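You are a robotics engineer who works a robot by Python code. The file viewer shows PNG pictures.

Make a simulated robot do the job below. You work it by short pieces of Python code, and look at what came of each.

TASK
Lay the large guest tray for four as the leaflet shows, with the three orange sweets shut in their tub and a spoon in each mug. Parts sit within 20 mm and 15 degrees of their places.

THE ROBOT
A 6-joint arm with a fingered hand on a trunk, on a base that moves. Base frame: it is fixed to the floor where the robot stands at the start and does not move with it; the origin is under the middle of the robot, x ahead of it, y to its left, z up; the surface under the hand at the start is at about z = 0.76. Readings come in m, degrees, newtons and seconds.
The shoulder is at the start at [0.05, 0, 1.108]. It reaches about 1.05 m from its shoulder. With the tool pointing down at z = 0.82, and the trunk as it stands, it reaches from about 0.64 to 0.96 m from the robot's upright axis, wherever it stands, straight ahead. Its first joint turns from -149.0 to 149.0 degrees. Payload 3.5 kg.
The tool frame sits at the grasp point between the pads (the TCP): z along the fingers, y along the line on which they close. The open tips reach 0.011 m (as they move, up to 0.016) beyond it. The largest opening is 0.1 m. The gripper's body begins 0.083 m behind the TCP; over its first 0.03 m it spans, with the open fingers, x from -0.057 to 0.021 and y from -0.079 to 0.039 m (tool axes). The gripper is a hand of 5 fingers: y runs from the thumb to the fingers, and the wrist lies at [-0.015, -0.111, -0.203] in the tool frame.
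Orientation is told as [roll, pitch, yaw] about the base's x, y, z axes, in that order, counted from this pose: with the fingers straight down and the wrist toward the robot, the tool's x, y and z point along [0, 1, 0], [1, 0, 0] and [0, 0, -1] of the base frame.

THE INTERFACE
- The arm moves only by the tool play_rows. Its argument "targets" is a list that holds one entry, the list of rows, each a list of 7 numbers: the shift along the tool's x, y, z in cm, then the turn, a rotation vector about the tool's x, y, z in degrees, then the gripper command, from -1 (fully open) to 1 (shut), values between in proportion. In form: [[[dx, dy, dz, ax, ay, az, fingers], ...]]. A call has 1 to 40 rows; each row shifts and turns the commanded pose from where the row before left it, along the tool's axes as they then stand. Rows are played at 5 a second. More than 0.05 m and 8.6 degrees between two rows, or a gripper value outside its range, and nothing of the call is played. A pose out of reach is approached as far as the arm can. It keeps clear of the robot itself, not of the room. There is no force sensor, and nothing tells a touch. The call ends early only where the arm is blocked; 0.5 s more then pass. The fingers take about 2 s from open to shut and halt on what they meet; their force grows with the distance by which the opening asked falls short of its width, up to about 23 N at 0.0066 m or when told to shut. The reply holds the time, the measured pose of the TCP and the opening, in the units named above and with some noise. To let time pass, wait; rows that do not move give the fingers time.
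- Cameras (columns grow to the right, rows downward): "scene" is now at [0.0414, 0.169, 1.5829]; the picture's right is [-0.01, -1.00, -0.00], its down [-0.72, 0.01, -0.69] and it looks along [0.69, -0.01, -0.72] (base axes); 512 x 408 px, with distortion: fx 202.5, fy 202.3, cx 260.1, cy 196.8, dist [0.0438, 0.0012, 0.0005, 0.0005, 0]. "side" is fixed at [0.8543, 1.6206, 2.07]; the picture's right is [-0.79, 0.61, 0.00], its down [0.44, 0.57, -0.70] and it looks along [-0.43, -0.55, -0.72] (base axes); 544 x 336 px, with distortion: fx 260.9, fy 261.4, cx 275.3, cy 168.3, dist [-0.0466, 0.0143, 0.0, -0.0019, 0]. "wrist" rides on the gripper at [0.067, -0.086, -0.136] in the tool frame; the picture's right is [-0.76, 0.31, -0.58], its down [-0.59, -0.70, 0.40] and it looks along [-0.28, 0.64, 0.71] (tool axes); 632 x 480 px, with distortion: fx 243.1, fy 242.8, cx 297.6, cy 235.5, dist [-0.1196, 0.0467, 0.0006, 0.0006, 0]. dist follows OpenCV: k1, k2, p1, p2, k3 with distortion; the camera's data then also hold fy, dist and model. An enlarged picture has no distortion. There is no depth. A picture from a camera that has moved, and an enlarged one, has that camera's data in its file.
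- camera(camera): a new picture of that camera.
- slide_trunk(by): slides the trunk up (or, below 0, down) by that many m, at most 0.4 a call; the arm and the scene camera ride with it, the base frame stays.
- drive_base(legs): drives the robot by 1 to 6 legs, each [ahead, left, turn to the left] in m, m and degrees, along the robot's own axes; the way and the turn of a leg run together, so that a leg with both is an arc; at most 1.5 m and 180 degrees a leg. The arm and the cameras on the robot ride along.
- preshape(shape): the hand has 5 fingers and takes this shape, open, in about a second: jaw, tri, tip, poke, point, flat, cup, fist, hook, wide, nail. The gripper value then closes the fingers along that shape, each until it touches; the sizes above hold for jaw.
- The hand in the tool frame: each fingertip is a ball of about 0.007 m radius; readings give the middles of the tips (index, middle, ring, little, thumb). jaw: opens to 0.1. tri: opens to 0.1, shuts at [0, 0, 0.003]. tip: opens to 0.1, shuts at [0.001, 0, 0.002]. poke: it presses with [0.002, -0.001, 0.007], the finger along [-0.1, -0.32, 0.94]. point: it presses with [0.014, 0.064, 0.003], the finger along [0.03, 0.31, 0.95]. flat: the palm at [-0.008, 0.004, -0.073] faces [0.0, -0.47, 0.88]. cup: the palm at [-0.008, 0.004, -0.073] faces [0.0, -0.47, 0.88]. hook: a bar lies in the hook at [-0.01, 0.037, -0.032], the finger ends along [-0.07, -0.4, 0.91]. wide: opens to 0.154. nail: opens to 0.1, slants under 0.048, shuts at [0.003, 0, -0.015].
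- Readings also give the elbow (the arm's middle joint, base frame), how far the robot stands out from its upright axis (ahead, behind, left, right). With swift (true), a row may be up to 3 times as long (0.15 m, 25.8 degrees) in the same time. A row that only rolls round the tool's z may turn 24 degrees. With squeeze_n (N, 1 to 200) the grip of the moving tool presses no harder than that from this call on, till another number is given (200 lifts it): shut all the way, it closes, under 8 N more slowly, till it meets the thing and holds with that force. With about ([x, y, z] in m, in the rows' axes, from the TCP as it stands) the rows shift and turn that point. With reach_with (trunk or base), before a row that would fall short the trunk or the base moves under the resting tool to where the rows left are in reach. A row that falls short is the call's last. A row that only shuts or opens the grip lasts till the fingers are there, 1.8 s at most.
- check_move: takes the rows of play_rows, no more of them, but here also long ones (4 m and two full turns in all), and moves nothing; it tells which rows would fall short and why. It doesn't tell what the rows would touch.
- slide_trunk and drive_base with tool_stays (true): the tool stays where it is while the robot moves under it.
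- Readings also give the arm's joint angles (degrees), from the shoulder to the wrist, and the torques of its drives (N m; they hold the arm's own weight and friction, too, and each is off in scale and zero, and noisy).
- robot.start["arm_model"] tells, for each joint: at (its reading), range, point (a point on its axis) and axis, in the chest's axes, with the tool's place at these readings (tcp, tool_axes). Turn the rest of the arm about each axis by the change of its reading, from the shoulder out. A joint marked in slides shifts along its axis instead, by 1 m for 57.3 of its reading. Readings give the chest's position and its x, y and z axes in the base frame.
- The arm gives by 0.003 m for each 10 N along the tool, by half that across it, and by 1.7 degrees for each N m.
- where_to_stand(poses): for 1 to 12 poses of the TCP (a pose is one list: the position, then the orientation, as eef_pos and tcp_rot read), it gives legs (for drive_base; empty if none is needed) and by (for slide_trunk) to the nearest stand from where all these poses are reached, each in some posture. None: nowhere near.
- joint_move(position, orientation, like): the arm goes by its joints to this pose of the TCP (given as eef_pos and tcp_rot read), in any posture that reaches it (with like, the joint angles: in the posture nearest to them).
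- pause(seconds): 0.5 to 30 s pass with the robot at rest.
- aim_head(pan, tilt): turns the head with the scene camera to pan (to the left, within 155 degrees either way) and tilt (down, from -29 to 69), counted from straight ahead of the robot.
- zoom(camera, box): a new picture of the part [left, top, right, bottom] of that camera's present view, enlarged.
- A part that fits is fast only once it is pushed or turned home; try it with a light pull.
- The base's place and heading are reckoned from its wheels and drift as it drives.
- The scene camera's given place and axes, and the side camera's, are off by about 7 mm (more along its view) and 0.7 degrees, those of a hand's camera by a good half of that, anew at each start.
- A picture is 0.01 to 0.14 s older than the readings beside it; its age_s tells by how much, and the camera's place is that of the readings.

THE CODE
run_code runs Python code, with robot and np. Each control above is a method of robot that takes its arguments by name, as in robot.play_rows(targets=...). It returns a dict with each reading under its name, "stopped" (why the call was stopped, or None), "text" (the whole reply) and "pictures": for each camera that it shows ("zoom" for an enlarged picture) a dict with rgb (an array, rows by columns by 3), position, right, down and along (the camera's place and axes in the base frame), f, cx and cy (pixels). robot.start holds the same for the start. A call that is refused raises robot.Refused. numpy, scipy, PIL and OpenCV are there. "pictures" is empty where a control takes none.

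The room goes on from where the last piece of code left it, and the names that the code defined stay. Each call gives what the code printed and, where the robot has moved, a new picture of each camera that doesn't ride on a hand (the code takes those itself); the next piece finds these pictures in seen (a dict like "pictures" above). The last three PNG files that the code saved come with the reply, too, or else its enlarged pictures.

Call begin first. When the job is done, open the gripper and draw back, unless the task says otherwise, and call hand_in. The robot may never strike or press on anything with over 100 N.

Request:
begin()

```text
The code runs in /workdir/runs/start0.
time: 0.0
eef_pos: [0.5728, -0.2912, 1.1224]
tcp_rot: [-0.1, 0.0, 0.0]
opening: 0.0999
shape: jaw
fingertips: [[0.0053, 0.0548, 0.0005], [-0.0107, 0.0575, 0.0045], [-0.0282, 0.0574, -0.0002], [-0.044, 0.0524, -0.021], [0.0, -0.0582, 0.0025]]
joint angles: [36.7, 113.1, 0.0, 4.4, 21.2, -82.5, -33.7]
joint torques: [0.32, 10.72, 0.1, 13.35, 0.6, 1.03, -0.09]
elbow: [0.3857, -0.2526, 1.288]
trunk travel left (down, up): [-0.603, 0.107]
robot x, y, heading: [-0.0012, -0.0004, 0.1]
stands out: [0.644, 0.31, 0.31, 0.358]
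chest position: [0.0002, 0.0011, 1.107]
chest axes: [[1.0, 0.0, -0.0004], [0.0, 1.0, 0.0001], [0.0004, -0.0001, 1.0]]
head pan, tilt: [-0.6, 46.4]
at 0 s; pictures: scene, side
```

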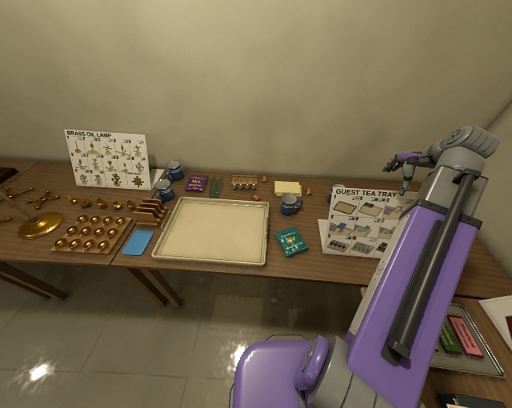

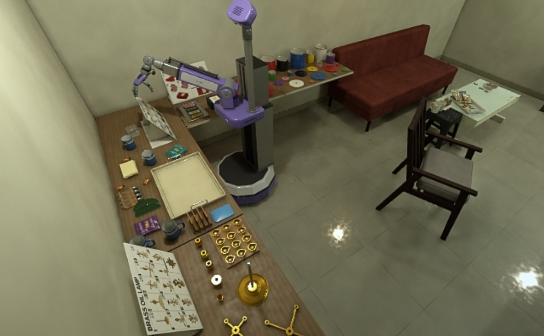

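```python
import json
from PIL import Image
print({k:(v if k not in('pictures','text') else None) for k,v in robot.start.items()})
def sv(p,name,scale=1):
    im=Image.fromarray(p['rgb'] if isinstance(p,dict) else p)
    if scale!=1: im=im.resize((int(im.width*scale),int(im.height*scale)),Image.LANCZOS)
    im.save(name)
r=robot.zoom(camera='scene',box=[315,175,425,265]); z1=r['pictures']['zoom']; sv(z1,'a.png')
print(r['text']); print({k:v for k,v in z1.items() if k!='rgb'}, z1['rgb'].shape)
r=robot.zoom(camera='scene',box=[130,150,330,280]); z2=r['pictures']['zoom']; sv(z2,'b.png')
r=robot.camera(camera='wrist'); sv(r['pictures']['wrist'],'c.png')
```

```text
{'stopped': None, 'text': None, 'time': 0.0, 'eef_pos': [0.5728, -0.2912, 1.1224], 'tcp_rot': [-0.1, 0.0, 0.0], 'opening': 0.0999, 'shape': 'jaw', 'fingertips': [[0.0053, 0.0548, 0.0005], [-0.0107, 0.0575, 0.0045], [-0.0282, 0.0574, -0.0002], [-0.044, 0.0524, -0.021], [0.0, -0.0582, 0.0025]], 'joint angles': [36.7, 113.1, 0.0, 4.4, 21.2, -82.5, -33.7], 'joint torques': [0.32, 10.72, 0.1, 13.35, 0.6, 1.03, -0.09], 'elbow': [0.3857, -0.2526, 1.288], 'trunk travel left (down, up)': [-0.603, 0.107], 'robot x, y, heading': [-0.0012, -0.0004, 0.1], 'stands out': [0.644, 0.31, 0.31, 0.358], 'chest position': [0.0002, 0.0011, 1.107], 'chest axes': [[1.0, 0.0, -0.0004], [0.0, 1.0, 0.0001], [0.0004, -0.0001, 1.0]], 'head pan, tilt': [-0.6, 46.4], 'pictures': None, 'arm_model': {'at': [36.69, 113.08, 0.0, 4.43, 21.25, -82.48, -33.66], 'range': [[-147.0, 147.0], [38.0, 138.0], [0.0, 0.0], [0.0, 19.0], [-164.0, 164.0], [-115.0, 115.0], [-172.0, 172.0]], 'point': [[0.0496, 0.0001, -0.1297], [0.0495, 0.0001, 0.0003], [0.315, -0.1978, 0.1416], [0.3868, -0.2513, 0.1798], [0.3868, -0.2513, 0.1798], [0.4606, -0.3062, 0.2191], [0.4997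, -0.3063, 0.1672]], 'axis': [[0.0004, -0.0001, -1.0], [-0.5974, -0.8019, -0.0002], [0.0, 0.0, 0.0], [0.7375, -0.5496, 0.3924], [0.7375, -0.5496, 0.3924], [-0.4427, -0.8323, -0.3336], [0.6021, -0.0003, -0.7984]], 'slides': [False, False, False, True, False, False, False], 'tcp': [0.5719, -0.2913, 0.0162], 'tool_axes': [[0.0002, 1.0, -0.0002], [1.0, -0.0002, 0.0004], [0.0004, -0.0002, -1.0]]}}
4.58 times; it has an f, cx and cy of its own
{'position': array([0.0414, 0.169 , 1.5829]), 'right': array([-1.010e-02, -9.999e-01, -1.000e-04]), 'down': array([-0.7248,  0.0073, -0.6889]), 'along': array([ 0.6888, -0.0069, -0.7249]), 'f': 927.8, 'cx': -235.6, 'cy': 99.5, 'age_s': 0.024} (410, 512, 3)
at 0 s; pictures: a.png, b.png, c.png
```

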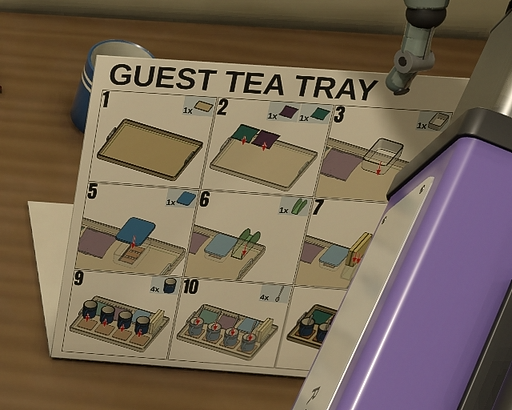

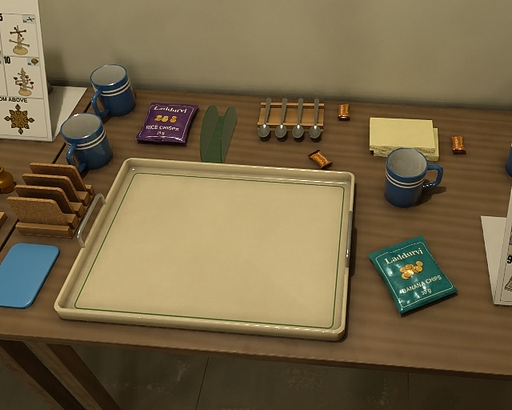

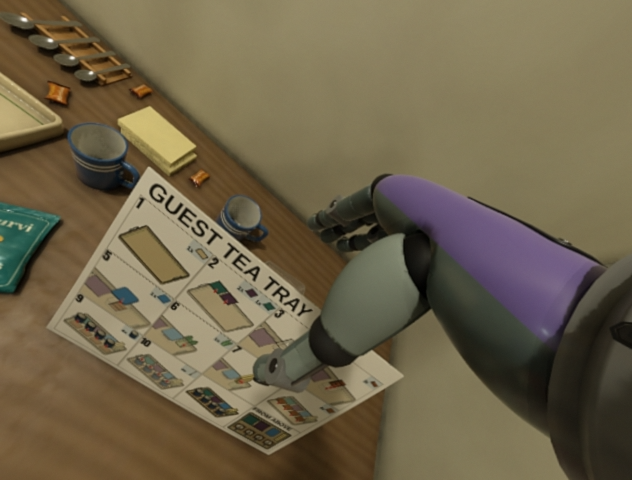

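```python
from scipy.spatial.transform import Rotation as Rot
import cv2
R0=np.array([[0,1,0],[1,0,0],[0,0,-1.]]).T
def rpy2R(rpy): return Rot.from_euler('xyz',rpy,degrees=True).as_matrix()@R0
def R2rpy(R): return Rot.from_matrix(R@R0.T).as_euler('xyz',degrees=True)
def zoom(cam,box,name=None):
    p=robot.zoom(camera=cam,box=[int(b) for b in box])['pictures']['zoom']
    if name: sv(p,name)
    return p
def cam(c,name=None,scale=1):
    p=robot.camera(camera=c)['pictures'][c]
    if name: sv(p,name,scale)
    return p
w=cam('wrist'); print({k:v for k,v in w.items() if k!='rgb'})
s=cam('scene'); print({k:v for k,v in s.items() if k!='rgb'})
zoom('wrist',[170,350,330,470],'a.png')
zoom('wrist',[250,310,410,430],'b.png')
zoom('side',[100,90,240,250],'c.png')
```

```text
{'position': array([ 0.4861, -0.2253,  1.2585]), 'right': array([ 0.3088, -0.7563,  0.5767]), 'down': array([-0.7026, -0.5901, -0.3976]), 'along': array([ 0.6411, -0.2825, -0.7136]), 'f': 243.1, 'cx': 297.6, 'cy': 235.5, 'fy': 242.8, 'dist': array([-0.1196,  0.0467,  0.0006,  0.0006,  0.    ]), 'model': 'radial', 'age_s': 0.027}
{'position': array([0.0414, 0.169 , 1.5829]), 'right': array([-1.010e-02, -9.999e-01, -1.000e-04]), 'down': array([-0.7248,  0.0073, -0.6889]), 'along': array([ 0.6888, -0.0069, -0.7249]), 'f': 202.5, 'cx': 260.1, 'cy': 196.8, 'fy': 202.3, 'dist': array([0.0438, 0.0012, 0.0005, 0.0005, 0.    ]), 'model': 'radial', 'age_s': 0.024}
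at 0 s; pictures: a.png, b.png, c.png
```

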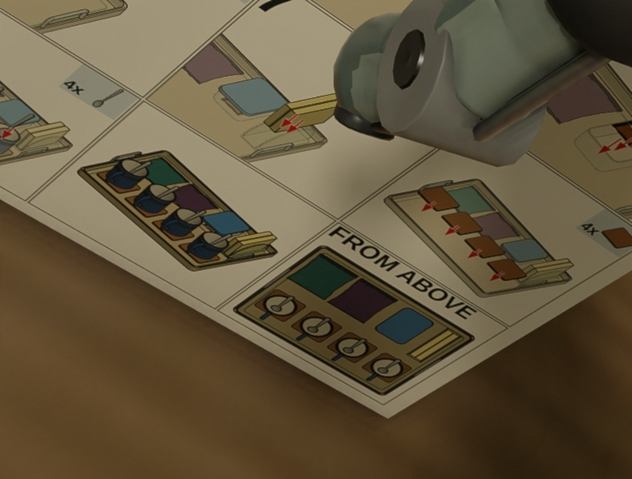

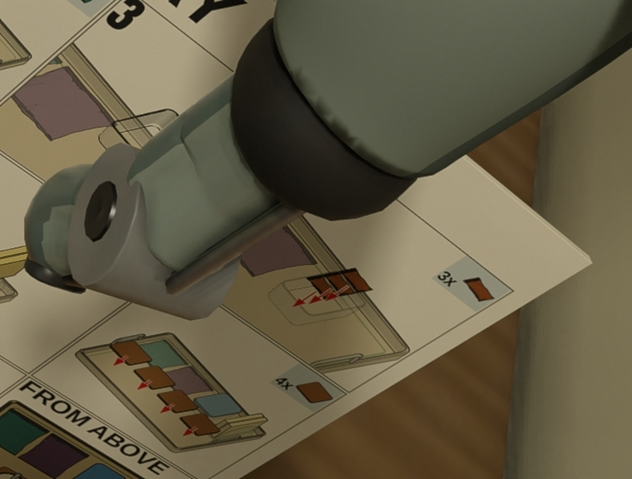

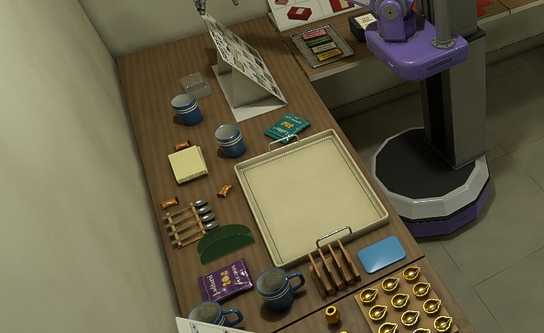

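```python
S={'r':robot.start,'g':-1.0}
def upd(r):
    S['r']=r
    if r.get('stopped'): print('STOPPED:',r['stopped'])
    return r
def pose():
    r=S['r']; return np.array(r['eef_pos']),rpy2R(r['tcp_rot'])
def st():
    r=S['r']; print('t',r['time'],'pos',r['eef_pos'],'rot',r['tcp_rot'],'open',r['opening'],'J',r['joint angles'],'base',r['robot x, y, heading'],'chest',r['chest position'][2])
def mkrows(p0,Ra,p1,Rb,g,step=0.04,astep=7.0):
    rv=Rot.from_matrix(Ra.T@Rb).as_rotvec()
    n=int(max(1,np.ceil(np.linalg.norm(p1-p0)/step),np.ceil(np.degrees(np.linalg.norm(rv))/astep)))
    rows=[];Rc=Ra.copy()
    for i in range(n):
        d=Rc.T@((p1-p0)/n)
        rows.append([*(d*100),*np.degrees(rv/n),g])
        Rc=Rc@Rot.from_rotvec(rv/n).as_matrix()
    return [[float(x) for x in r] for r in rows]
def toR(o):
    o=np.array(o,float); return o if o.shape==(3,3) else rpy2R(o)
def go(p=None,o=None,g=None,step=0.04,astep=7.0,quiet=False,**kw):
    p0,Ra=pose()
    p1=p0 if p is None else np.array(p,float)
    Rb=Ra if o is None else toR(o)
    if g is not None: S['g']=g
    rows=mkrows(p0,Ra,p1,Rb,S['g'],step,astep)
    for i in range(0,len(rows),40):
        r=upd(robot.play_rows(targets=[rows[i:i+40]],**kw))
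        if r.get('stopped'): break
    if not quiet: st()
    return r
p0,Ra=pose()
rows=mkrows(p0,Ra,np.array([0.55,-0.05,1.12]),rpy2R([0,0,0]),-1)
print(robot.check_move(targets=[rows])['text'])
r=go([0.55,-0.05,1.12],[0,0,0]); print(r['text'])
cam('wrist','c.png')
zoom('scene',[320,175,450,270],'a.png')
```

```text
would fall short: row 5, 6, 7 (row 5: joint 3 at its end (1 is at the shoulder); short by 0.031 m and 0.0 degrees; the last pose is in reach with the trunk moved by -0.1 m; with reach_with the robot looks for a place from which the rows are in reach)
fingertips at the last pose, as now bent (base frame): [[0.604, -0.044, 1.122], [0.606, -0.061, 1.118], [0.606, -0.078, 1.122], [0.602, -0.093, 1.143], [0.491, -0.05, 1.119]]
t 2.0 pos [0.5592, -0.1503, 1.124] rot [-0.1, 0.0, 0.0] open 0.0999 J [22.5, 116.9, 0.0, 0.2, 13.4, -82.3, -20.1] base [-0.0012, -0.0004, 0.1] chest 1.107
time: 2.0
eef_pos: [0.5592, -0.1503, 1.124]
tcp_rot: [-0.1, 0.0, 0.0]
opening: 0.0999
shape: jaw
fingertips: [[0.0053, 0.0548, 0.0005], [-0.0107, 0.0575, 0.0045], [-0.0282, 0.0574, -0.0002], [-0.044, 0.0524, -0.021], [0.0, -0.0582, 0.0025]]
joint angles: [22.5, 116.9, 0.0, 0.2, 13.4, -82.3, -20.1]
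joint torques: [0.42, 9.47, 0.42, 15.59, 0.52, 1.05, -0.16]
elbow: [0.366, -0.1317, 1.2832]
out of reach, approached as far as the arm can: row 5 (row 5: joint 3 at its end (1 is at the shoulder); short by 0.031 m and 0.0 degrees)
joints allow a turn about the tool's z of: [0.0, -30.0]
trunk travel left (down, up): [-0.603, 0.107]
robot x, y, heading: [-0.0012, -0.0004, 0.1]
stands out: [0.631, 0.31, 0.31, 0.31]
chest position: [0.0002, 0.0015, 1.107]
chest axes: [[1.0, 0.0, -0.0004], [0.0, 1.0, -0.0003], [0.0004, 0.0003, 1.0]]
head pan, tilt: [-0.6, 46.4]
at 2 s; pictures: scene, side, c.png, a.png
```

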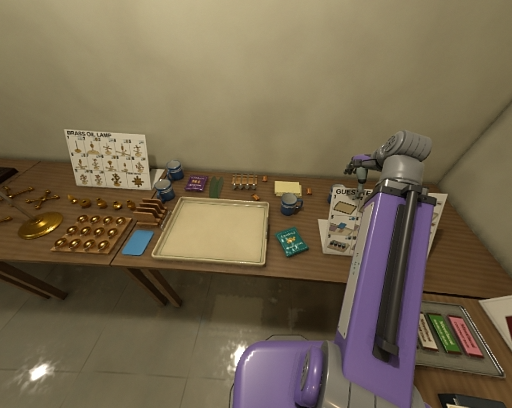

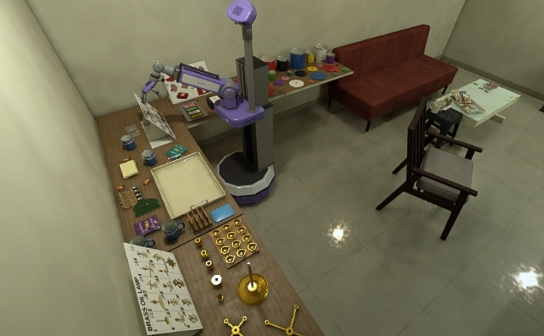

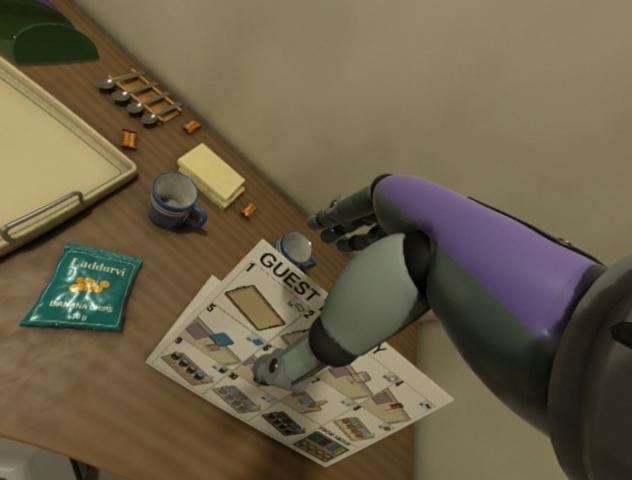

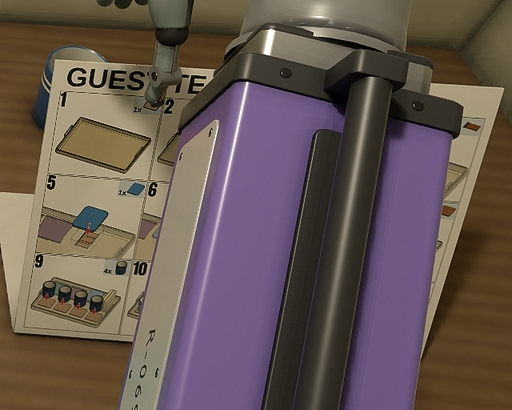

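```python
from scipy.optimize import least_squares
AM=robot.start['arm_model']
def fk_chest(q):
    T=np.eye(4)
    for i in range(7):
        a=np.array(AM['axis'][i],float); 
        if np.linalg.norm(a)<1e-6: continue
        a/=np.linalg.norm(a); pt=np.array(AM['point'][i]); d=q[i]-AM['at'][i]
        M=np.eye(4)
        if AM['slides'][i]: M[:3,3]=a*d/57.3
        else:
            Rm=Rot.from_rotvec(a*np.radians(d)).as_matrix(); M[:3,:3]=Rm; M[:3,3]=pt-Rm@pt
        T=T@M
    E=np.eye(4); E[:3,:3]=np.array(AM['tool_axes']).T; E[:3,3]=AM['tcp']
    return T@E
def chestT(r=None):
    r=r or S['r']; C=np.eye(4); C[:3,:3]=np.array(r['chest axes']).T; C[:3,3]=r['chest position']; return C
T=chestT()@fk_chest(S['r']['joint angles']); print(T[:3,3],R2rpy(T[:3,:3]))
IDX=[0,1,3,4,5,6]
def ik(p,o,C=None,q0=None,bounded=False):
    C=chestT() if C is None else C
    R=toR(o); q0=np.array(S['r']['joint angles'] if q0 is None else q0,float)
    def f(x):
        q=q0.copy(); q[IDX]=x; T=C@fk_chest(q)
        return np.r_[(T[:3,3]-p)*100,np.degrees(Rot.from_matrix(R.T@T[:3,:3]).as_rotvec())]
    s=least_squares(f,q0[IDX]); q=q0.copy(); q[IDX]=s.x
    ok=all(AM['range'][i][0]-1e-6<=q[i]<=AM['range'][i][1]+1e-6 for i in IDX) and s.cost<1e-3
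    return np.round(q,1),ok
def Kd(c):
    K=np.array([[c['f'],0,c['cx']],[0,c.get('fy',c['f']),c['cy']],[0,0,1.]])
    return K,np.array(c.get('dist',np.zeros(5)),float)
def camR(c):
    M=np.array([c['right'],c['down'],c['along']]).T
    U,_,Vt=np.linalg.svd(M); return U@Vt
def ray(c,uv):
    K,d=Kd(c); uv=np.array(uv,float).reshape(-1,1,2)
    n=cv2.undistortPointsIter(uv,K,d,None,None,(3,50,1e-9)).reshape(-1,2)
    v=np.c_[n,np.ones(len(n))]@camR(c).T
    return v/np.linalg.norm(v,axis=1,keepdims=True)
def onz(c,uv,z):
    v=ray(c,uv); o=np.array(c['position']); t=(z-o[2])/v[:,2]
    return np.squeeze(o+v*t[:,None])
def proj(c,P):
    P=np.array(P,float).reshape(-1,3); K,d=Kd(c)
    X=(P-np.array(c['position']))@camR(c)
    z=np.where(X[:,2]>1e-3,X[:,2],np.nan)
    x=X[:,0]/z;y=X[:,1]/z;r2=x*x+y*y
    k=1+d[0]*r2+d[1]*r2*r2+d[4]*r2**3
    xd=x*k+2*d[2]*x*y+d[3]*(r2+2*x*x); yd=y*k+d[2]*(r2+2*y*y)+2*d[3]*x*y
    return np.squeeze(np.c_[K[0,0]*xd+K[0,2],K[1,1]*yd+K[1,2]])
def tri(obs):
    A=np.zeros((3,3));b=np.zeros(3);L=[]
    for c,uv in obs:
        v=ray(c,uv)[0];o=np.array(c['position']);M=np.eye(3)-np.outer(v,v);A+=M;b+=M@o;L.append((M,o))
    X=np.linalg.solve(A,b); return X,[round(float(np.linalg.norm(M@(X-o))),4) for M,o in L]
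np.set_printoptions(precision=4,suppress=True,linewidth=160)
go([0.62,-0.05,1.12],[0,0,0]); go([0.6,0.25,1.12],[0,0,20])
zL=zoom('scene',[320,175,455,270],'a.png')
```

```text
[ 0.55924029 -0.1484905   1.12321404] [-0.01893758  0.0331037  -0.04360226]
t 3.1 pos [0.6203, -0.0491, 1.1188] rot [-0.1, 0.2, -0.1] open 0.0999 J [7.9, 115.0, 0.0, 1.8, 4.7, -78.4, -7.3] base [-0.0012, -0.0004, 0.1] chest 1.1081
t 5.2 pos [0.5988, 0.2508, 1.1211] rot [0.2, -0.3, 20.0] open 0.0999 J [-23.5, 113.9, 0.0, 3.1, -1.9, -76.6, 3.4] base [-0.0012, -0.0004, 0.1] chest 1.1088
at 5 s; pictures: scene, side, a.png
```

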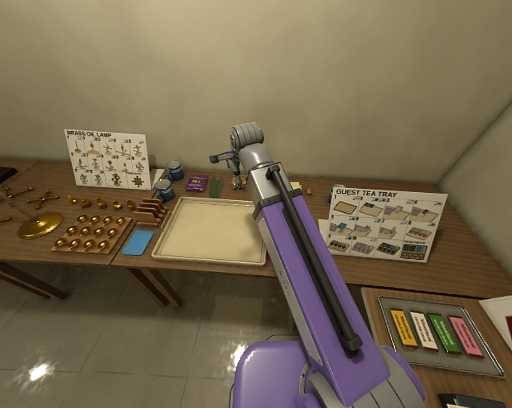

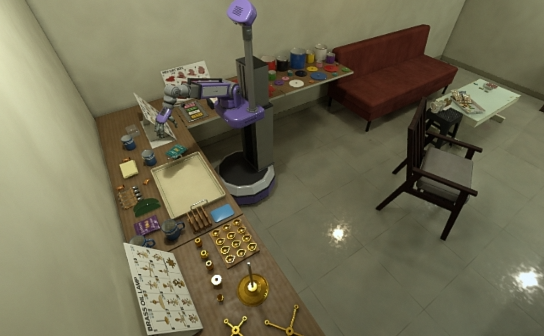

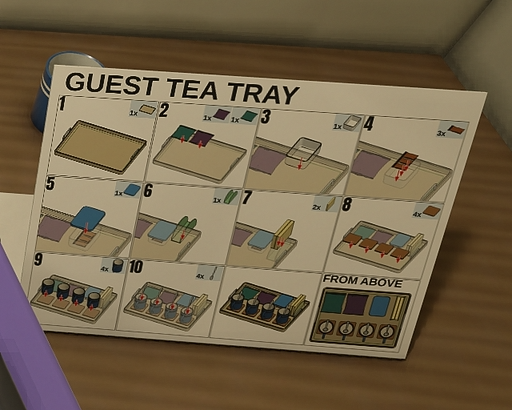

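```python
print(onz(zL,[[0,196],[405,360],[45,338]],0.76))
z=zoom('scene',[325,195,385,260]); sv(z,'a.png',2)
z=zoom('scene',[380,200,445,265]); sv(z,'b.png',2)
def ortho(c,xr,yr,z,res=0.001,grid=0.05,name=None):
    xs=np.arange(xr[1],xr[0],-res); ys=np.arange(yr[1],yr[0],-res)
    X,Y=np.meshgrid(xs,ys,indexing='ij')
    uv=proj(c,np.c_[X.ravel(),Y.ravel(),np.full(X.size,z)]).reshape(*X.shape,2)
    uv=np.nan_to_num(uv,nan=-1).astype(np.float32)
    im=cv2.remap(np.ascontiguousarray(c['rgb']),uv[...,0],uv[...,1],cv2.INTER_CUBIC)
    if grid:
        ov=im.copy()
        for x in np.arange(np.ceil(xr[0]/grid)*grid,xr[1],grid):
            r_=int(round((xr[1]-x)/res)); cv2.line(ov,(0,r_),(im.shape[1],r_),(0,255,255),1)
        for y in np.arange(np.ceil(yr[0]/grid)*grid,yr[1],grid):
            c_=int(round((yr[1]-y)/res)); cv2.line(ov,(c_,0),(c_,im.shape[0]),(0,255,255),1)
        im=cv2.addWeighted(im,0.75,ov,0.25,0)
        for x in np.arange(np.ceil(xr[0]/grid)*grid,xr[1],grid):
            r_=int(round((xr[1]-x)/res)); cv2.putText(im,'%.2f'%x,(0,r_-2),0,0.35,(255,255,255),1)
        for y in np.arange(np.ceil(yr[0]/grid)*grid,yr[1],grid):
            c_=int(round((yr[1]-y)/res)); cv2.putText(im,'%.2f'%y,(c_+1,10),0,0.35,(255,255,255),1)
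    if name: sv(im,name)
    return im
ortho(z2,[0.35,1.1],[-0.2,0.8],0.76,name='c.png');
```

```text
[[ 0.6588 -0.1361  0.76  ]
 [ 0.4351 -0.5264  0.76  ]
 [ 0.4644 -0.1444  0.76  ]]
at 5 s; pictures: a.png, b.png, c.png
```

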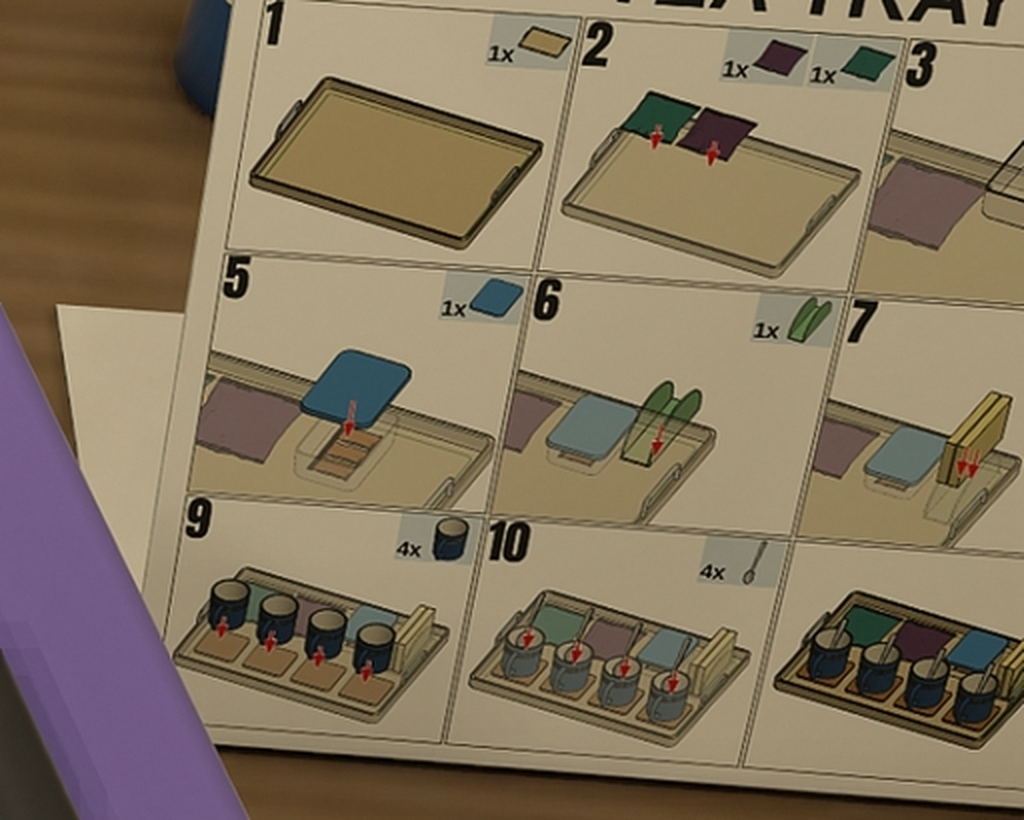

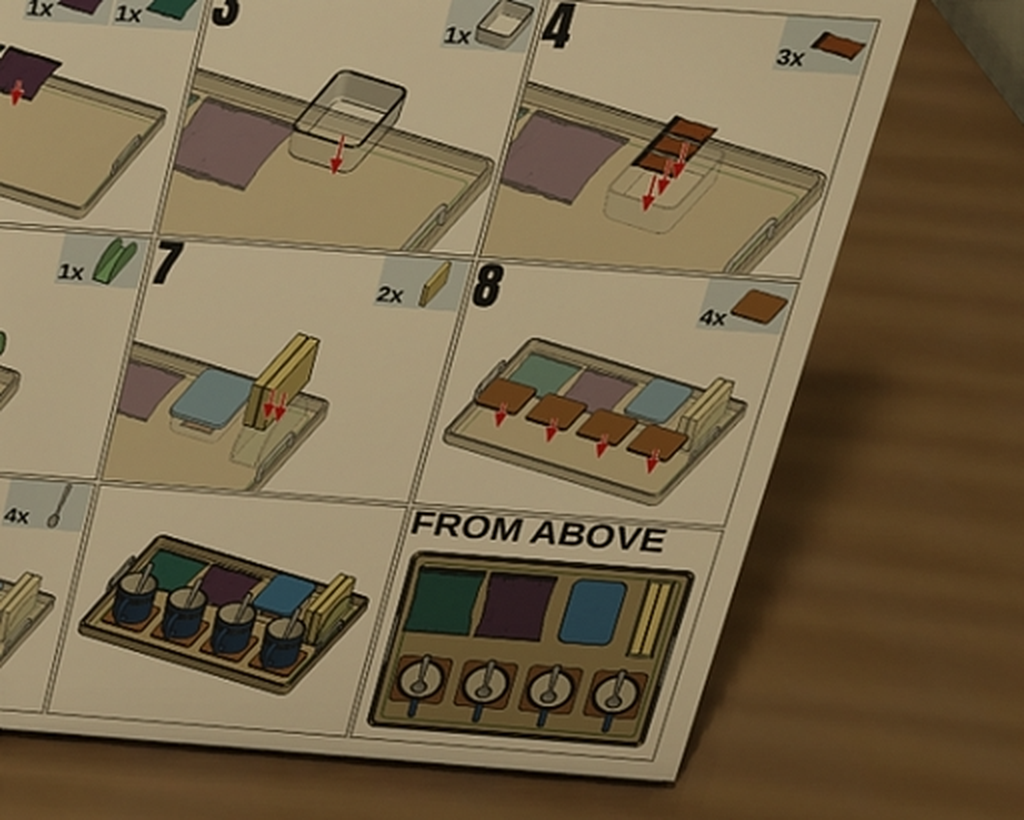

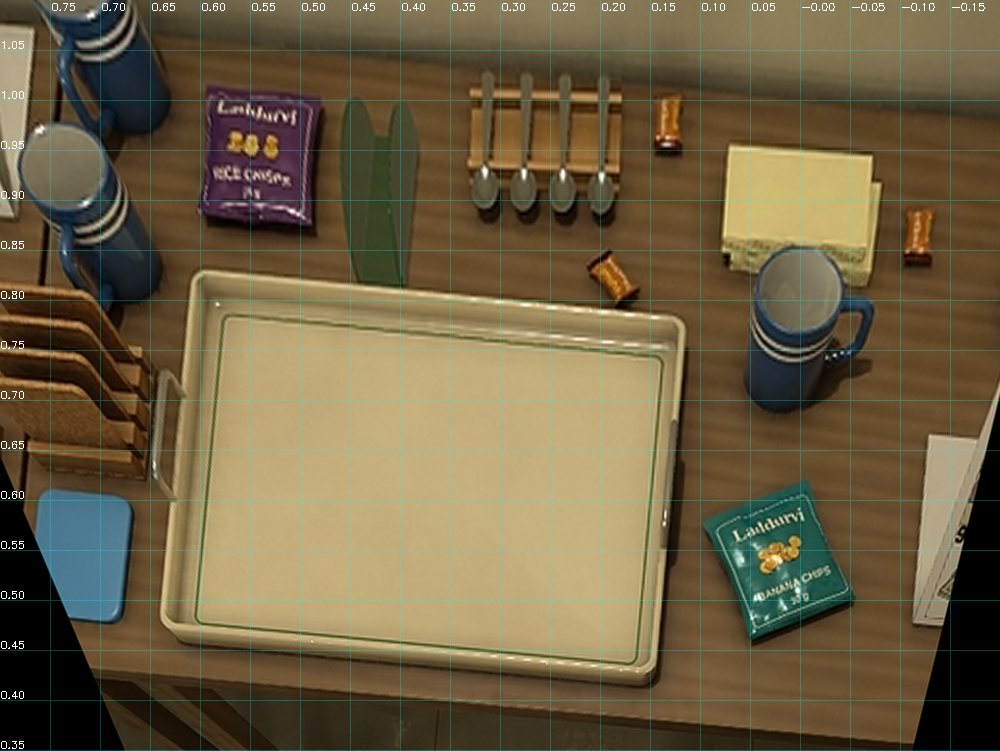

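```python
print(tri([(zL,[53,65]),(w,[149,166])]))
print(tri([(zL,[487,91]),(w,[403,376])]))
print(tri([(zL,[405,359]),(w,[268,454])]))
for p,o in [([0.42,-0.45,1.12],[0,0,-40]),([0.40,-0.5,1.10],[0,0,-40]),([0.42,-0.5,1.10],[0,0,-20]),([0.42,-0.5,1.10],[0,0,0])]:
    print(p,o,ik(np.array(p),o))
CAMP=np.array([0.067,-0.086,-0.136])
p_,R_=np.array(robot.start['eef_pos']),rpy2R(robot.start['tcp_rot'])
CAMR=R_.T@camR(w); print(CAMR, R_.T@(w['position']-p_))
def wcam_at(p,o):
    R=toR(o); M=R@CAMR; c=dict(w); c.update(position=np.array(p)+R@CAMP,right=M[:,0],down=M[:,1],along=M[:,2]); return c
for p,o in [([0.42,-0.45,1.12],[0,0,-40]),([0.40,-0.5,1.10],[0,0,-40]),([0.42,-0.5,1.10],[0,0,-20]),([0.42,-0.5,1.10],[0,0,0])]:
    print(proj(wcam_at(p,o),[0.46,-0.47,0.81]))
```

```text
(array([ 0.6449, -0.1315,  1.012 ]), [0.0072, 0.0072])
(array([ 0.6115, -0.576 ,  1.0027]), [0.0084, 0.0084])
(array([ 0.4518, -0.561 ,  0.7271]), [0.0048, 0.0048])
[0.42, -0.45, 1.12] [0, 0, -40] (array([ 55. , 114. ,   0. ,   2.5,   9.2, -78.2, -14. ]), np.True_)
[0.4, -0.5, 1.1] [0, 0, -40] (array([ 60.1, 110.7,   0. ,   3.8,  12.3, -75.8, -19.3]), np.True_)
[0.42, -0.5, 1.1] [0, 0, -20] (array([ 61.5, 109.5,   0. ,   5.6,  23.8, -81. , -39.2]), np.True_)
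[0.42, -0.5, 1.1] [0, 0, 0] (array([ 63.5, 108.5,   0. ,   7.4,  32.6, -89.9, -58. ]), np.True_)
[[-0.7573 -0.5894 -0.2812]
 [ 0.3088 -0.7026  0.6411]
 [-0.5754  0.3987  0.7141]] [ 0.0657 -0.0867 -0.1362]
[199.2345 303.5006]
[169.9709 293.6007]
[180.749  299.6995]
[191.272  297.0028]
at 5 s; pictures: none, as the robot has not moved
```

```python
go([0.62,-0.1,1.13],[0,0,0]); go([0.53,-0.35,1.13],[0,0,-15]); go([0.42,-0.5,1.10],[0,0,-20])
w2=cam('wrist','a.png')
u=proj(w2,[0.46,-0.47,0.81]); print(u)
zA=zoom('wrist',[u[0]-70,u[1]-53,u[0]+70,u[1]+53],'b.png')
```

```text
t 7.7 pos [0.6206, -0.1017, 1.13] rot [0.1, 0.1, 0.1] open 0.0999 J [14.4, 115.4, 0.0, 2.6, 8.8, -79.5, -13.2] base [-0.0012, -0.0004, 0.1] chest 1.1081
t 10.1 pos [0.5314, -0.3504, 1.1308] rot [-0.2, -0.1, -14.8] open 0.0999 J [42.2, 114.4, 0.0, 3.9, 16.2, -80.8, -25.2] base [-0.0012, -0.0004, 0.1] chest 1.1082
t 11.7 pos [0.4186, -0.4992, 1.1016] rot [0.2, 0.1, -20.3] open 0.0999 J [61.4, 110.0, 0.0, 5.5, 23.8, -81.4, -38.6] base [-0.0012, -0.0004, 0.1] chest 1.1082
[180.2856 298.4098]
at 12 s; pictures: scene, side, a.png, b.png
```

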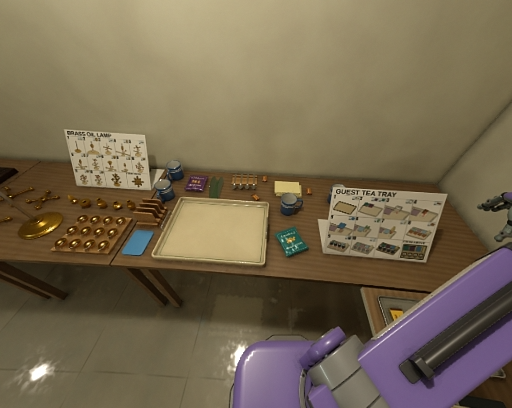

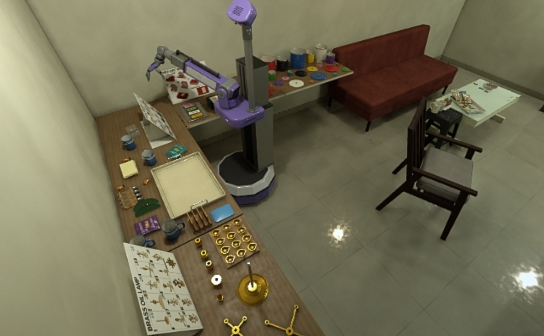

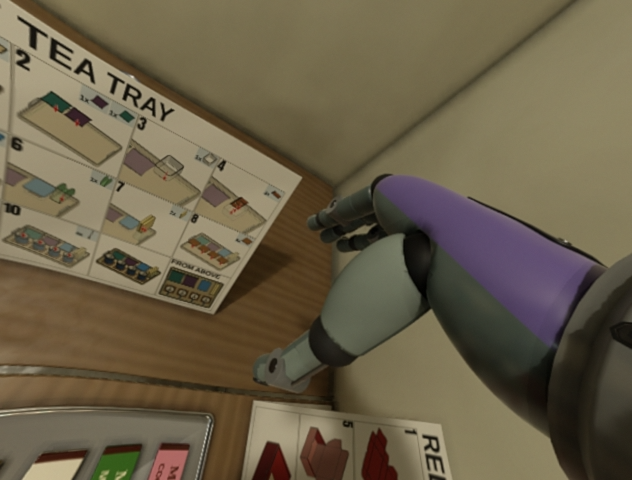

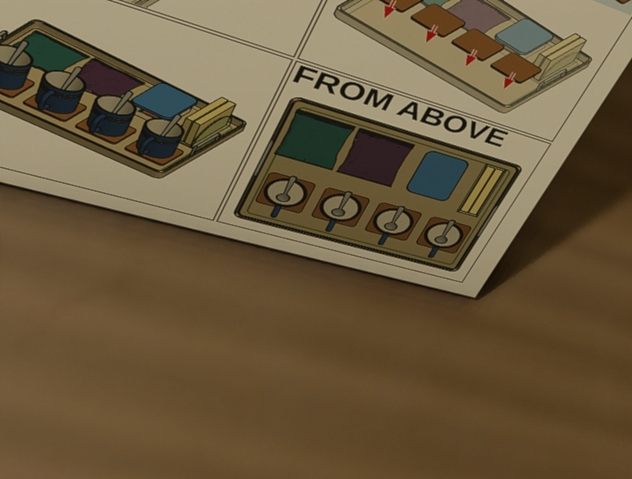

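```python
print(ik(np.array([0.38,-0.55,0.96]),[0,0,-20]))
go([0.38,-0.55,0.96],[0,0,-20])
w3=cam('wrist','a.png')
u=proj(w3,[0.465,-0.485,0.80]); print(u)
zA=zoom('wrist',[u[0]-70,u[1]-53,u[0]+70,u[1]+53]); sv(zA,'b.png',2)
```

```text
(array([ 67.3,  95.5,   0. ,   5.3,  27.9, -70.7, -50.9]), np.True_)
t 12.9 pos [0.3788, -0.5496, 0.9588] rot [0.1, -0.1, -19.5] open 0.0999 J [67.4, 95.5, 0.0, 5.3, 28.3, -70.9, -51.3] base [-0.0012, -0.0004, 0.1] chest 1.1083
[183.106  237.0385]
at 13 s; pictures: scene, side, a.png, b.png
```

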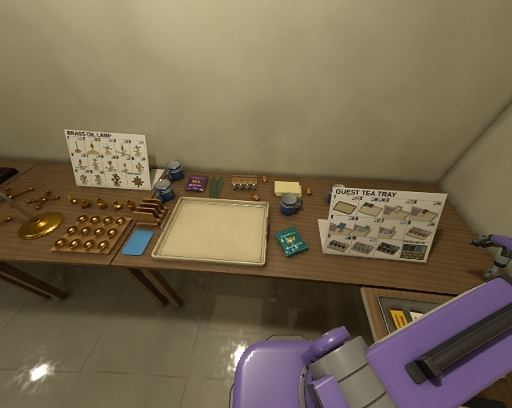

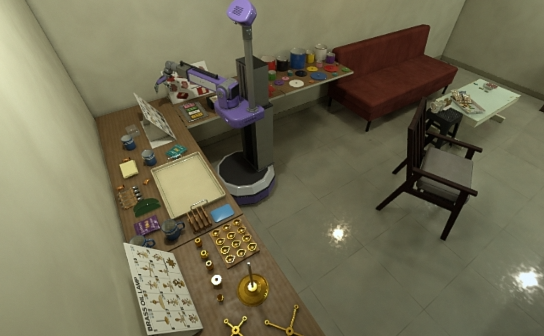

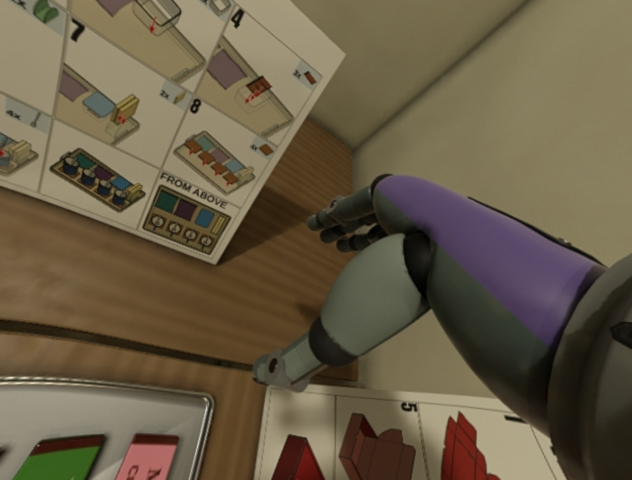

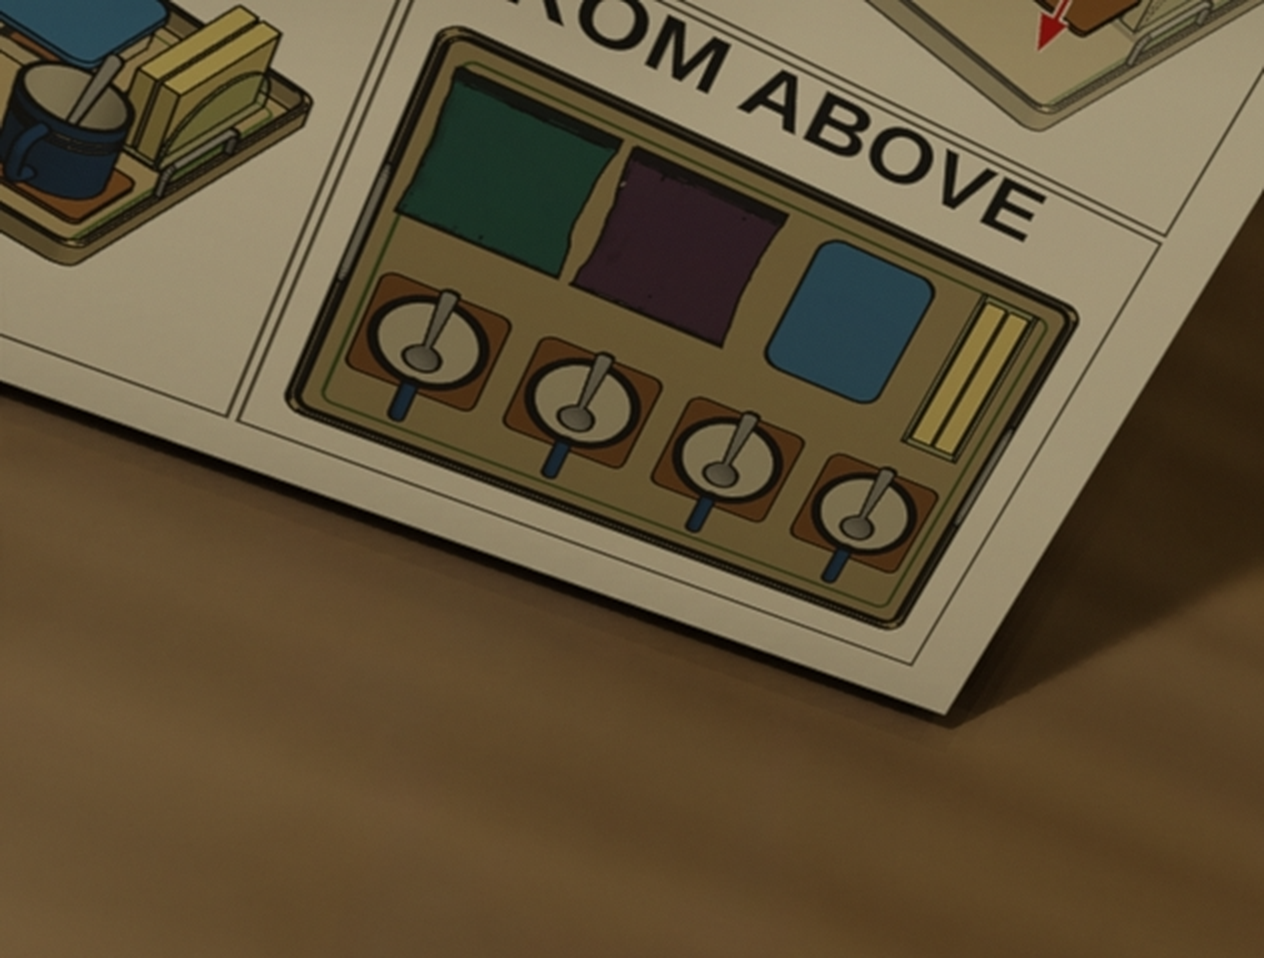

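```python
big=np.array(Image.fromarray(zA['rgb']).resize((1264,958),Image.LANCZOS))
src=np.float32([[446,19],[1085,310],[896,635],[281,405]])
dst=np.float32([[50,50],[1050,50],[1050,770],[50,770]])
H=cv2.getPerspectiveTransform(src,dst)
plan=cv2.warpPerspective(big,H,(1100,820),flags=cv2.INTER_CUBIC)
pl=np.clip(plan.astype(float)*1.5,0,255).astype(np.uint8)
cv2.rectangle(pl,(50,50),(1050,770),(0,255,255),1)
sv(pl,'a.png')
zoom('wrist',[190,10,330,140],'b.png')
zoom('wrist',[40,60,170,220],'c.png');
```

```text
at 13 s; pictures: a.png, b.png, c.png
```

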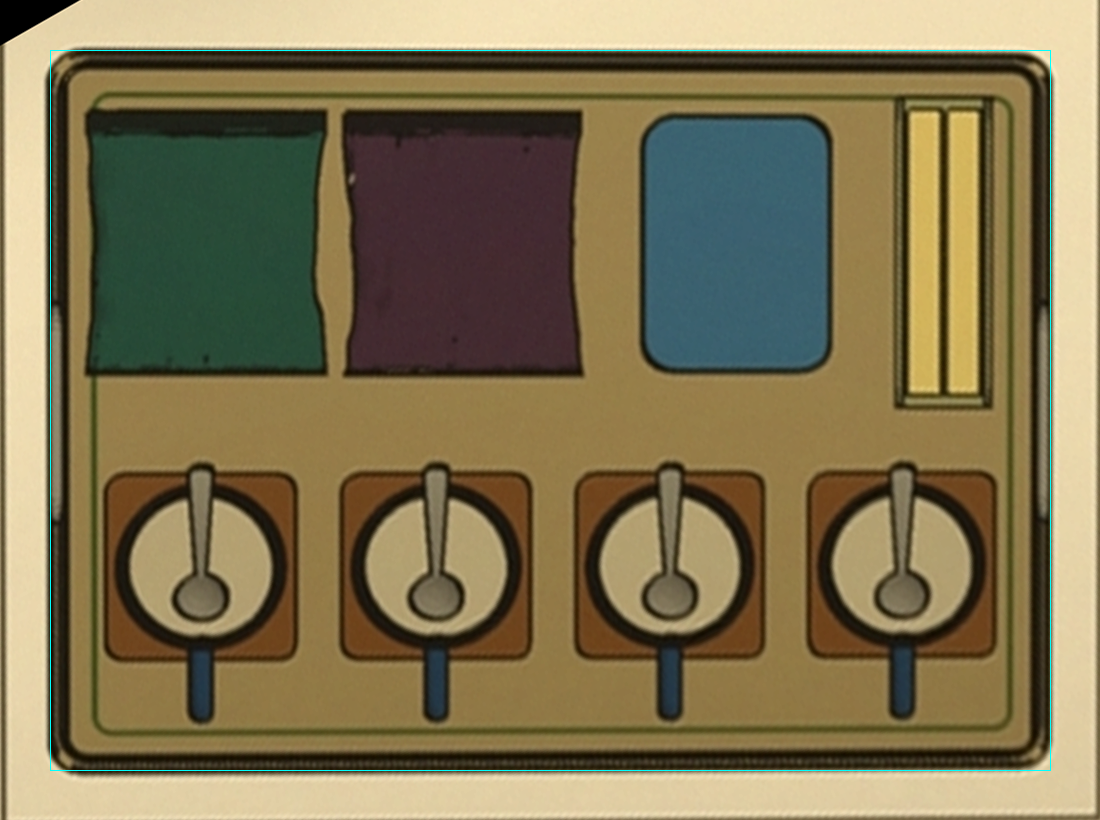

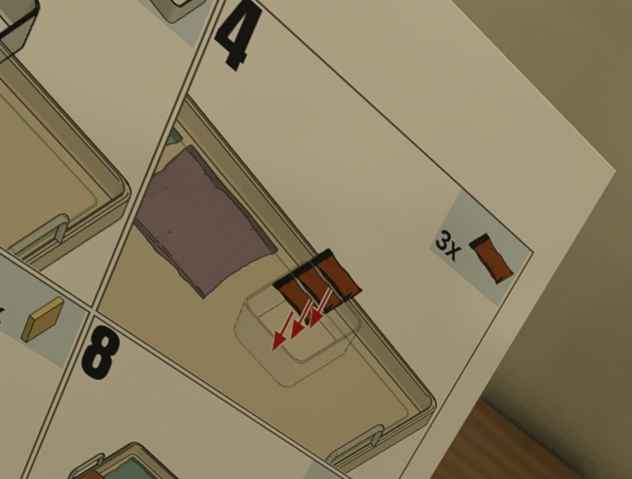

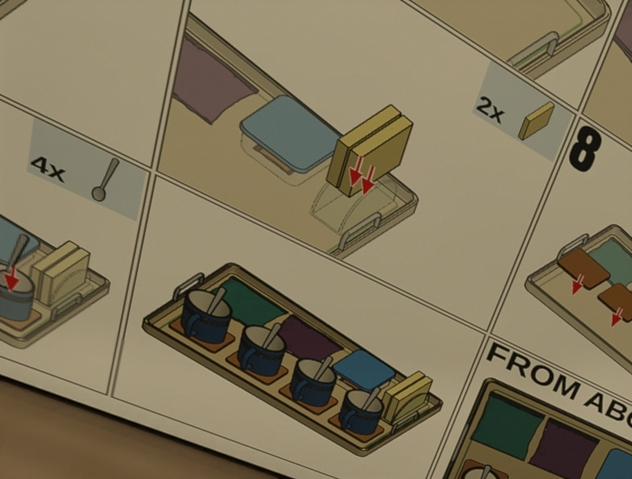

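```python
import datetime
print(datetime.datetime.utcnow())
PLAN=dict(green=(-.171,.0835),purple=(-.043,.083),tub=(.094,.083),holder=(.1975,.0785),c1=(-.1745,-.078),c2=(-.057,-.078),c3=(.060,-.078),c4=(.1765,-.078))
CAL=[]
def wavg(n=4):
    ps=[robot.camera(camera='wrist')['pictures']['wrist'] for i in range(n)]
    c=dict(ps[-1])
    for k in('position','right','down','along'): c[k]=np.mean([p[k] for p in ps],0)
    c['rgb']=np.mean([p['rgb'].astype(float) for p in ps],0).round().astype(np.uint8)
    c['sd']=np.std([p['position'] for p in ps],0)
    return c
go([0.42,-0.5,1.14],[0,0,-20]); go([0.6,-0.3,1.16],[0,0,-20]); go([0.82,-0.25,1.14],[0,0,-20])
c=wavg(); print(c['sd']); CAL.append(c); sv(c,'a.png')
go([0.82,-0.05,1.10],[0,0,-10]); c=wavg(); CAL.append(c); sv(c,'b.png')
go([0.80,0.1,1.05],[0,0,0]); c=wavg(); CAL.append(c); sv(c,'c.png')
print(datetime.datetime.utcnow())
```

```text
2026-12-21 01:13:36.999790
t 14.4 pos [0.4224, -0.4992, 1.1397] rot [-0.3, 0.0, -20.3] open 0.0999 J [60.9, 113.5, 0.0, 6.3, 23.0, -84.0, -37.1] base [-0.0012, -0.0004, 0.1] chest 1.1082
t 16.8 pos [0.5995, -0.3014, 1.1599] rot [-0.1, 0.2, -19.9] open 0.0999 J [32.3, 116.2, 0.0, 5.7, 7.5, -80.2, -11.3] base [-0.0012, -0.0004, 0.1] chest 1.1082
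t 18.6 pos [0.8224, -0.2505, 1.139] rot [0.1, 0.1, -20.1] open 0.0999 J [18.9, 108.6, 0.0, 14.8, -0.8, -71.7, 1.4] base [-0.0012, -0.0004, 0.1] chest 1.1078
[0. 0. 0.]
t 21.0 pos [0.8185, -0.0494, 1.102] rot [-0.2, -0.4, -10.0] open 0.0999 J [3.9, 106.8, 0.0, 11.7, -4.0, -69.6, 6.3] base [-0.0012, -0.0004, 0.1] chest 1.1078
t 22.4 pos [0.7995, 0.102, 1.051] rot [0.2, 0.2, 0.0] open 0.0999 J [-7.6, 102.9, 0.0, 10.3, -4.7, -66.3, 8.2] base [-0.0012, -0.0004, 0.1] chest 1.1072
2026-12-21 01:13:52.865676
at 22 s; pictures: scene, side, a.png, b.png, c.png
```

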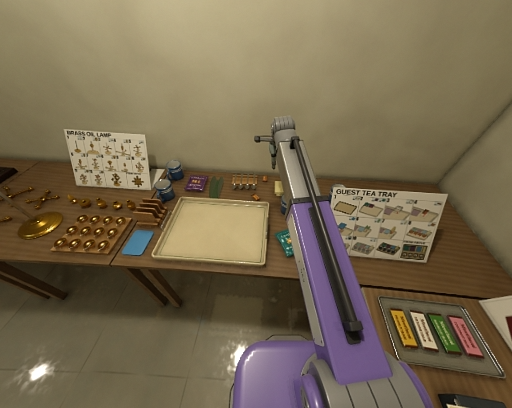

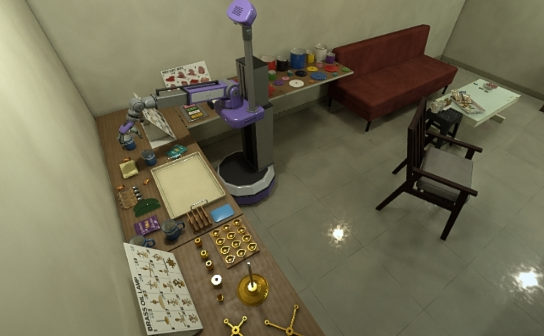

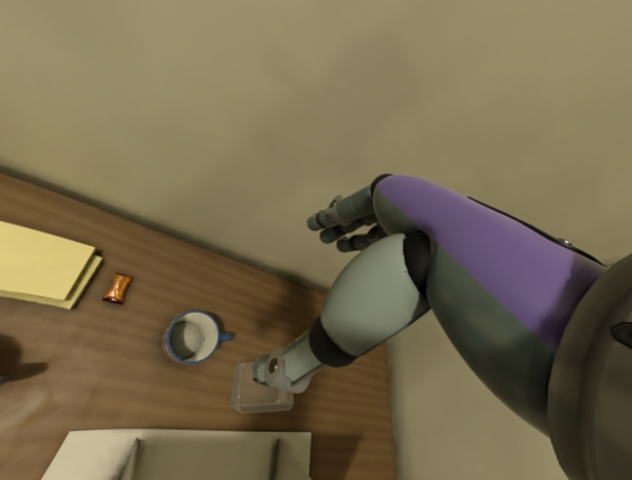

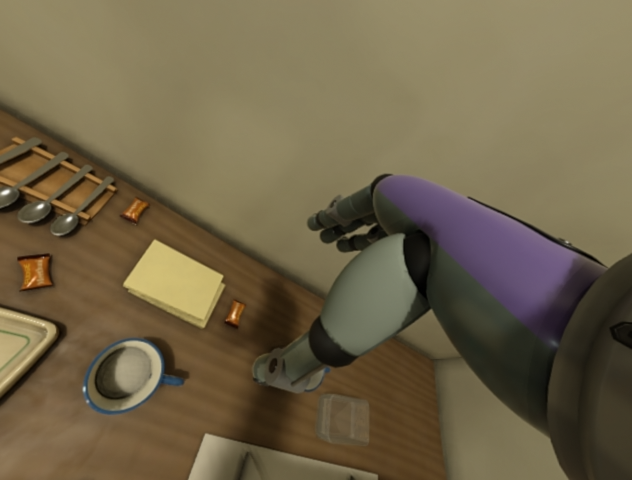

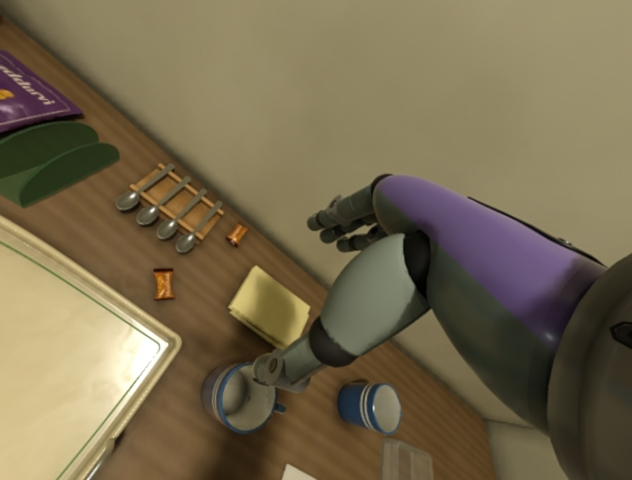

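```python
def snap(name=None,keep=True):
    c=cam('wrist',name); c['r']={k:v for k,v in S['r'].items() if k not in('pictures','text')}
    if keep: CAL.append(c)
    return c
def chk(c):
    p,R=pose(); print('campos in tool',R.T@(c['position']-p),'rot diff',np.degrees(Rot.from_matrix(CAMR.T@R.T@camR(c)).as_rotvec()))
go([0.70,0.15,1.05],[0,0,20]); c=snap(); chk(c)
go([0.62,0.25,1.05],[0,15,20]); c=snap('a.png'); chk(c)
go([0.72,0.40,1.05],[0,10,20]); c=snap(); chk(c)
go([0.70,0.55,1.05],[0,10,40]); c=snap('b.png'); chk(c)
go([0.55,0.55,1.05],[0,15,55]); c=snap('c.png'); chk(c)
```

```text
t 23.4 pos [0.7002, 0.1492, 1.051] rot [0.1, -0.1, 19.8] open 0.0999 J [-9.9, 104.7, 0.0, 5.5, 6.6, -68.0, -10.4] base [-0.0012, -0.0004, 0.1] chest 1.1072
campos in tool [ 0.065  -0.0877 -0.1339] rot diff [0.0143 0.1847 0.0025]
t 24.7 pos [0.6201, 0.2506, 1.0497] rot [-0.1, 14.9, 19.9] open 0.0999 J [-22.5, 106.5, 0.0, 6.3, -0.9, -84.5, 2.5] base [-0.0012, -0.0004, 0.1] chest 1.1072
campos in tool [ 0.0677 -0.087  -0.1358] rot diff [-0.0885  0.0255 -0.0442]
t 26.2 pos [0.7203, 0.4, 1.048] rot [-0.1, 10.3, 20.0] open 0.0999 J [-30.7, 102.9, 0.0, 13.9, -4.9, -76.6, 10.7] base [-0.0012, -0.0004, 0.1] chest 1.1077
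campos in tool [ 0.0661 -0.0877 -0.1351] rot diff [0.0213 0.0717 0.0748]
t 27.6 pos [0.6981, 0.5487, 1.0499] rot [0.1, 10.0, 40.2] open 0.0999 J [-39.0, 101.9, 0.0, 17.7, 0.7, -74.7, -1.2] base [-0.0012, -0.0004, 0.1] chest 1.1077
campos in tool [ 0.066  -0.0872 -0.1368] rot diff [-0.02    0.2615 -0.0665]
t 29.6 pos [0.5508, 0.5506, 1.0505] rot [0.0, 15.1, 54.8] open 0.0999 J [-45.8, 103.8, 0.0, 13.2, 3.4, -82.0, -8.9] base [-0.0012, -0.0004, 0.1] chest 1.1077
campos in tool [ 0.0662 -0.0872 -0.1363] rot diff [ 0.0356  0.234  -0.026 ]
at 30 s; pictures: scene, side, a.png, b.png, c.png
```

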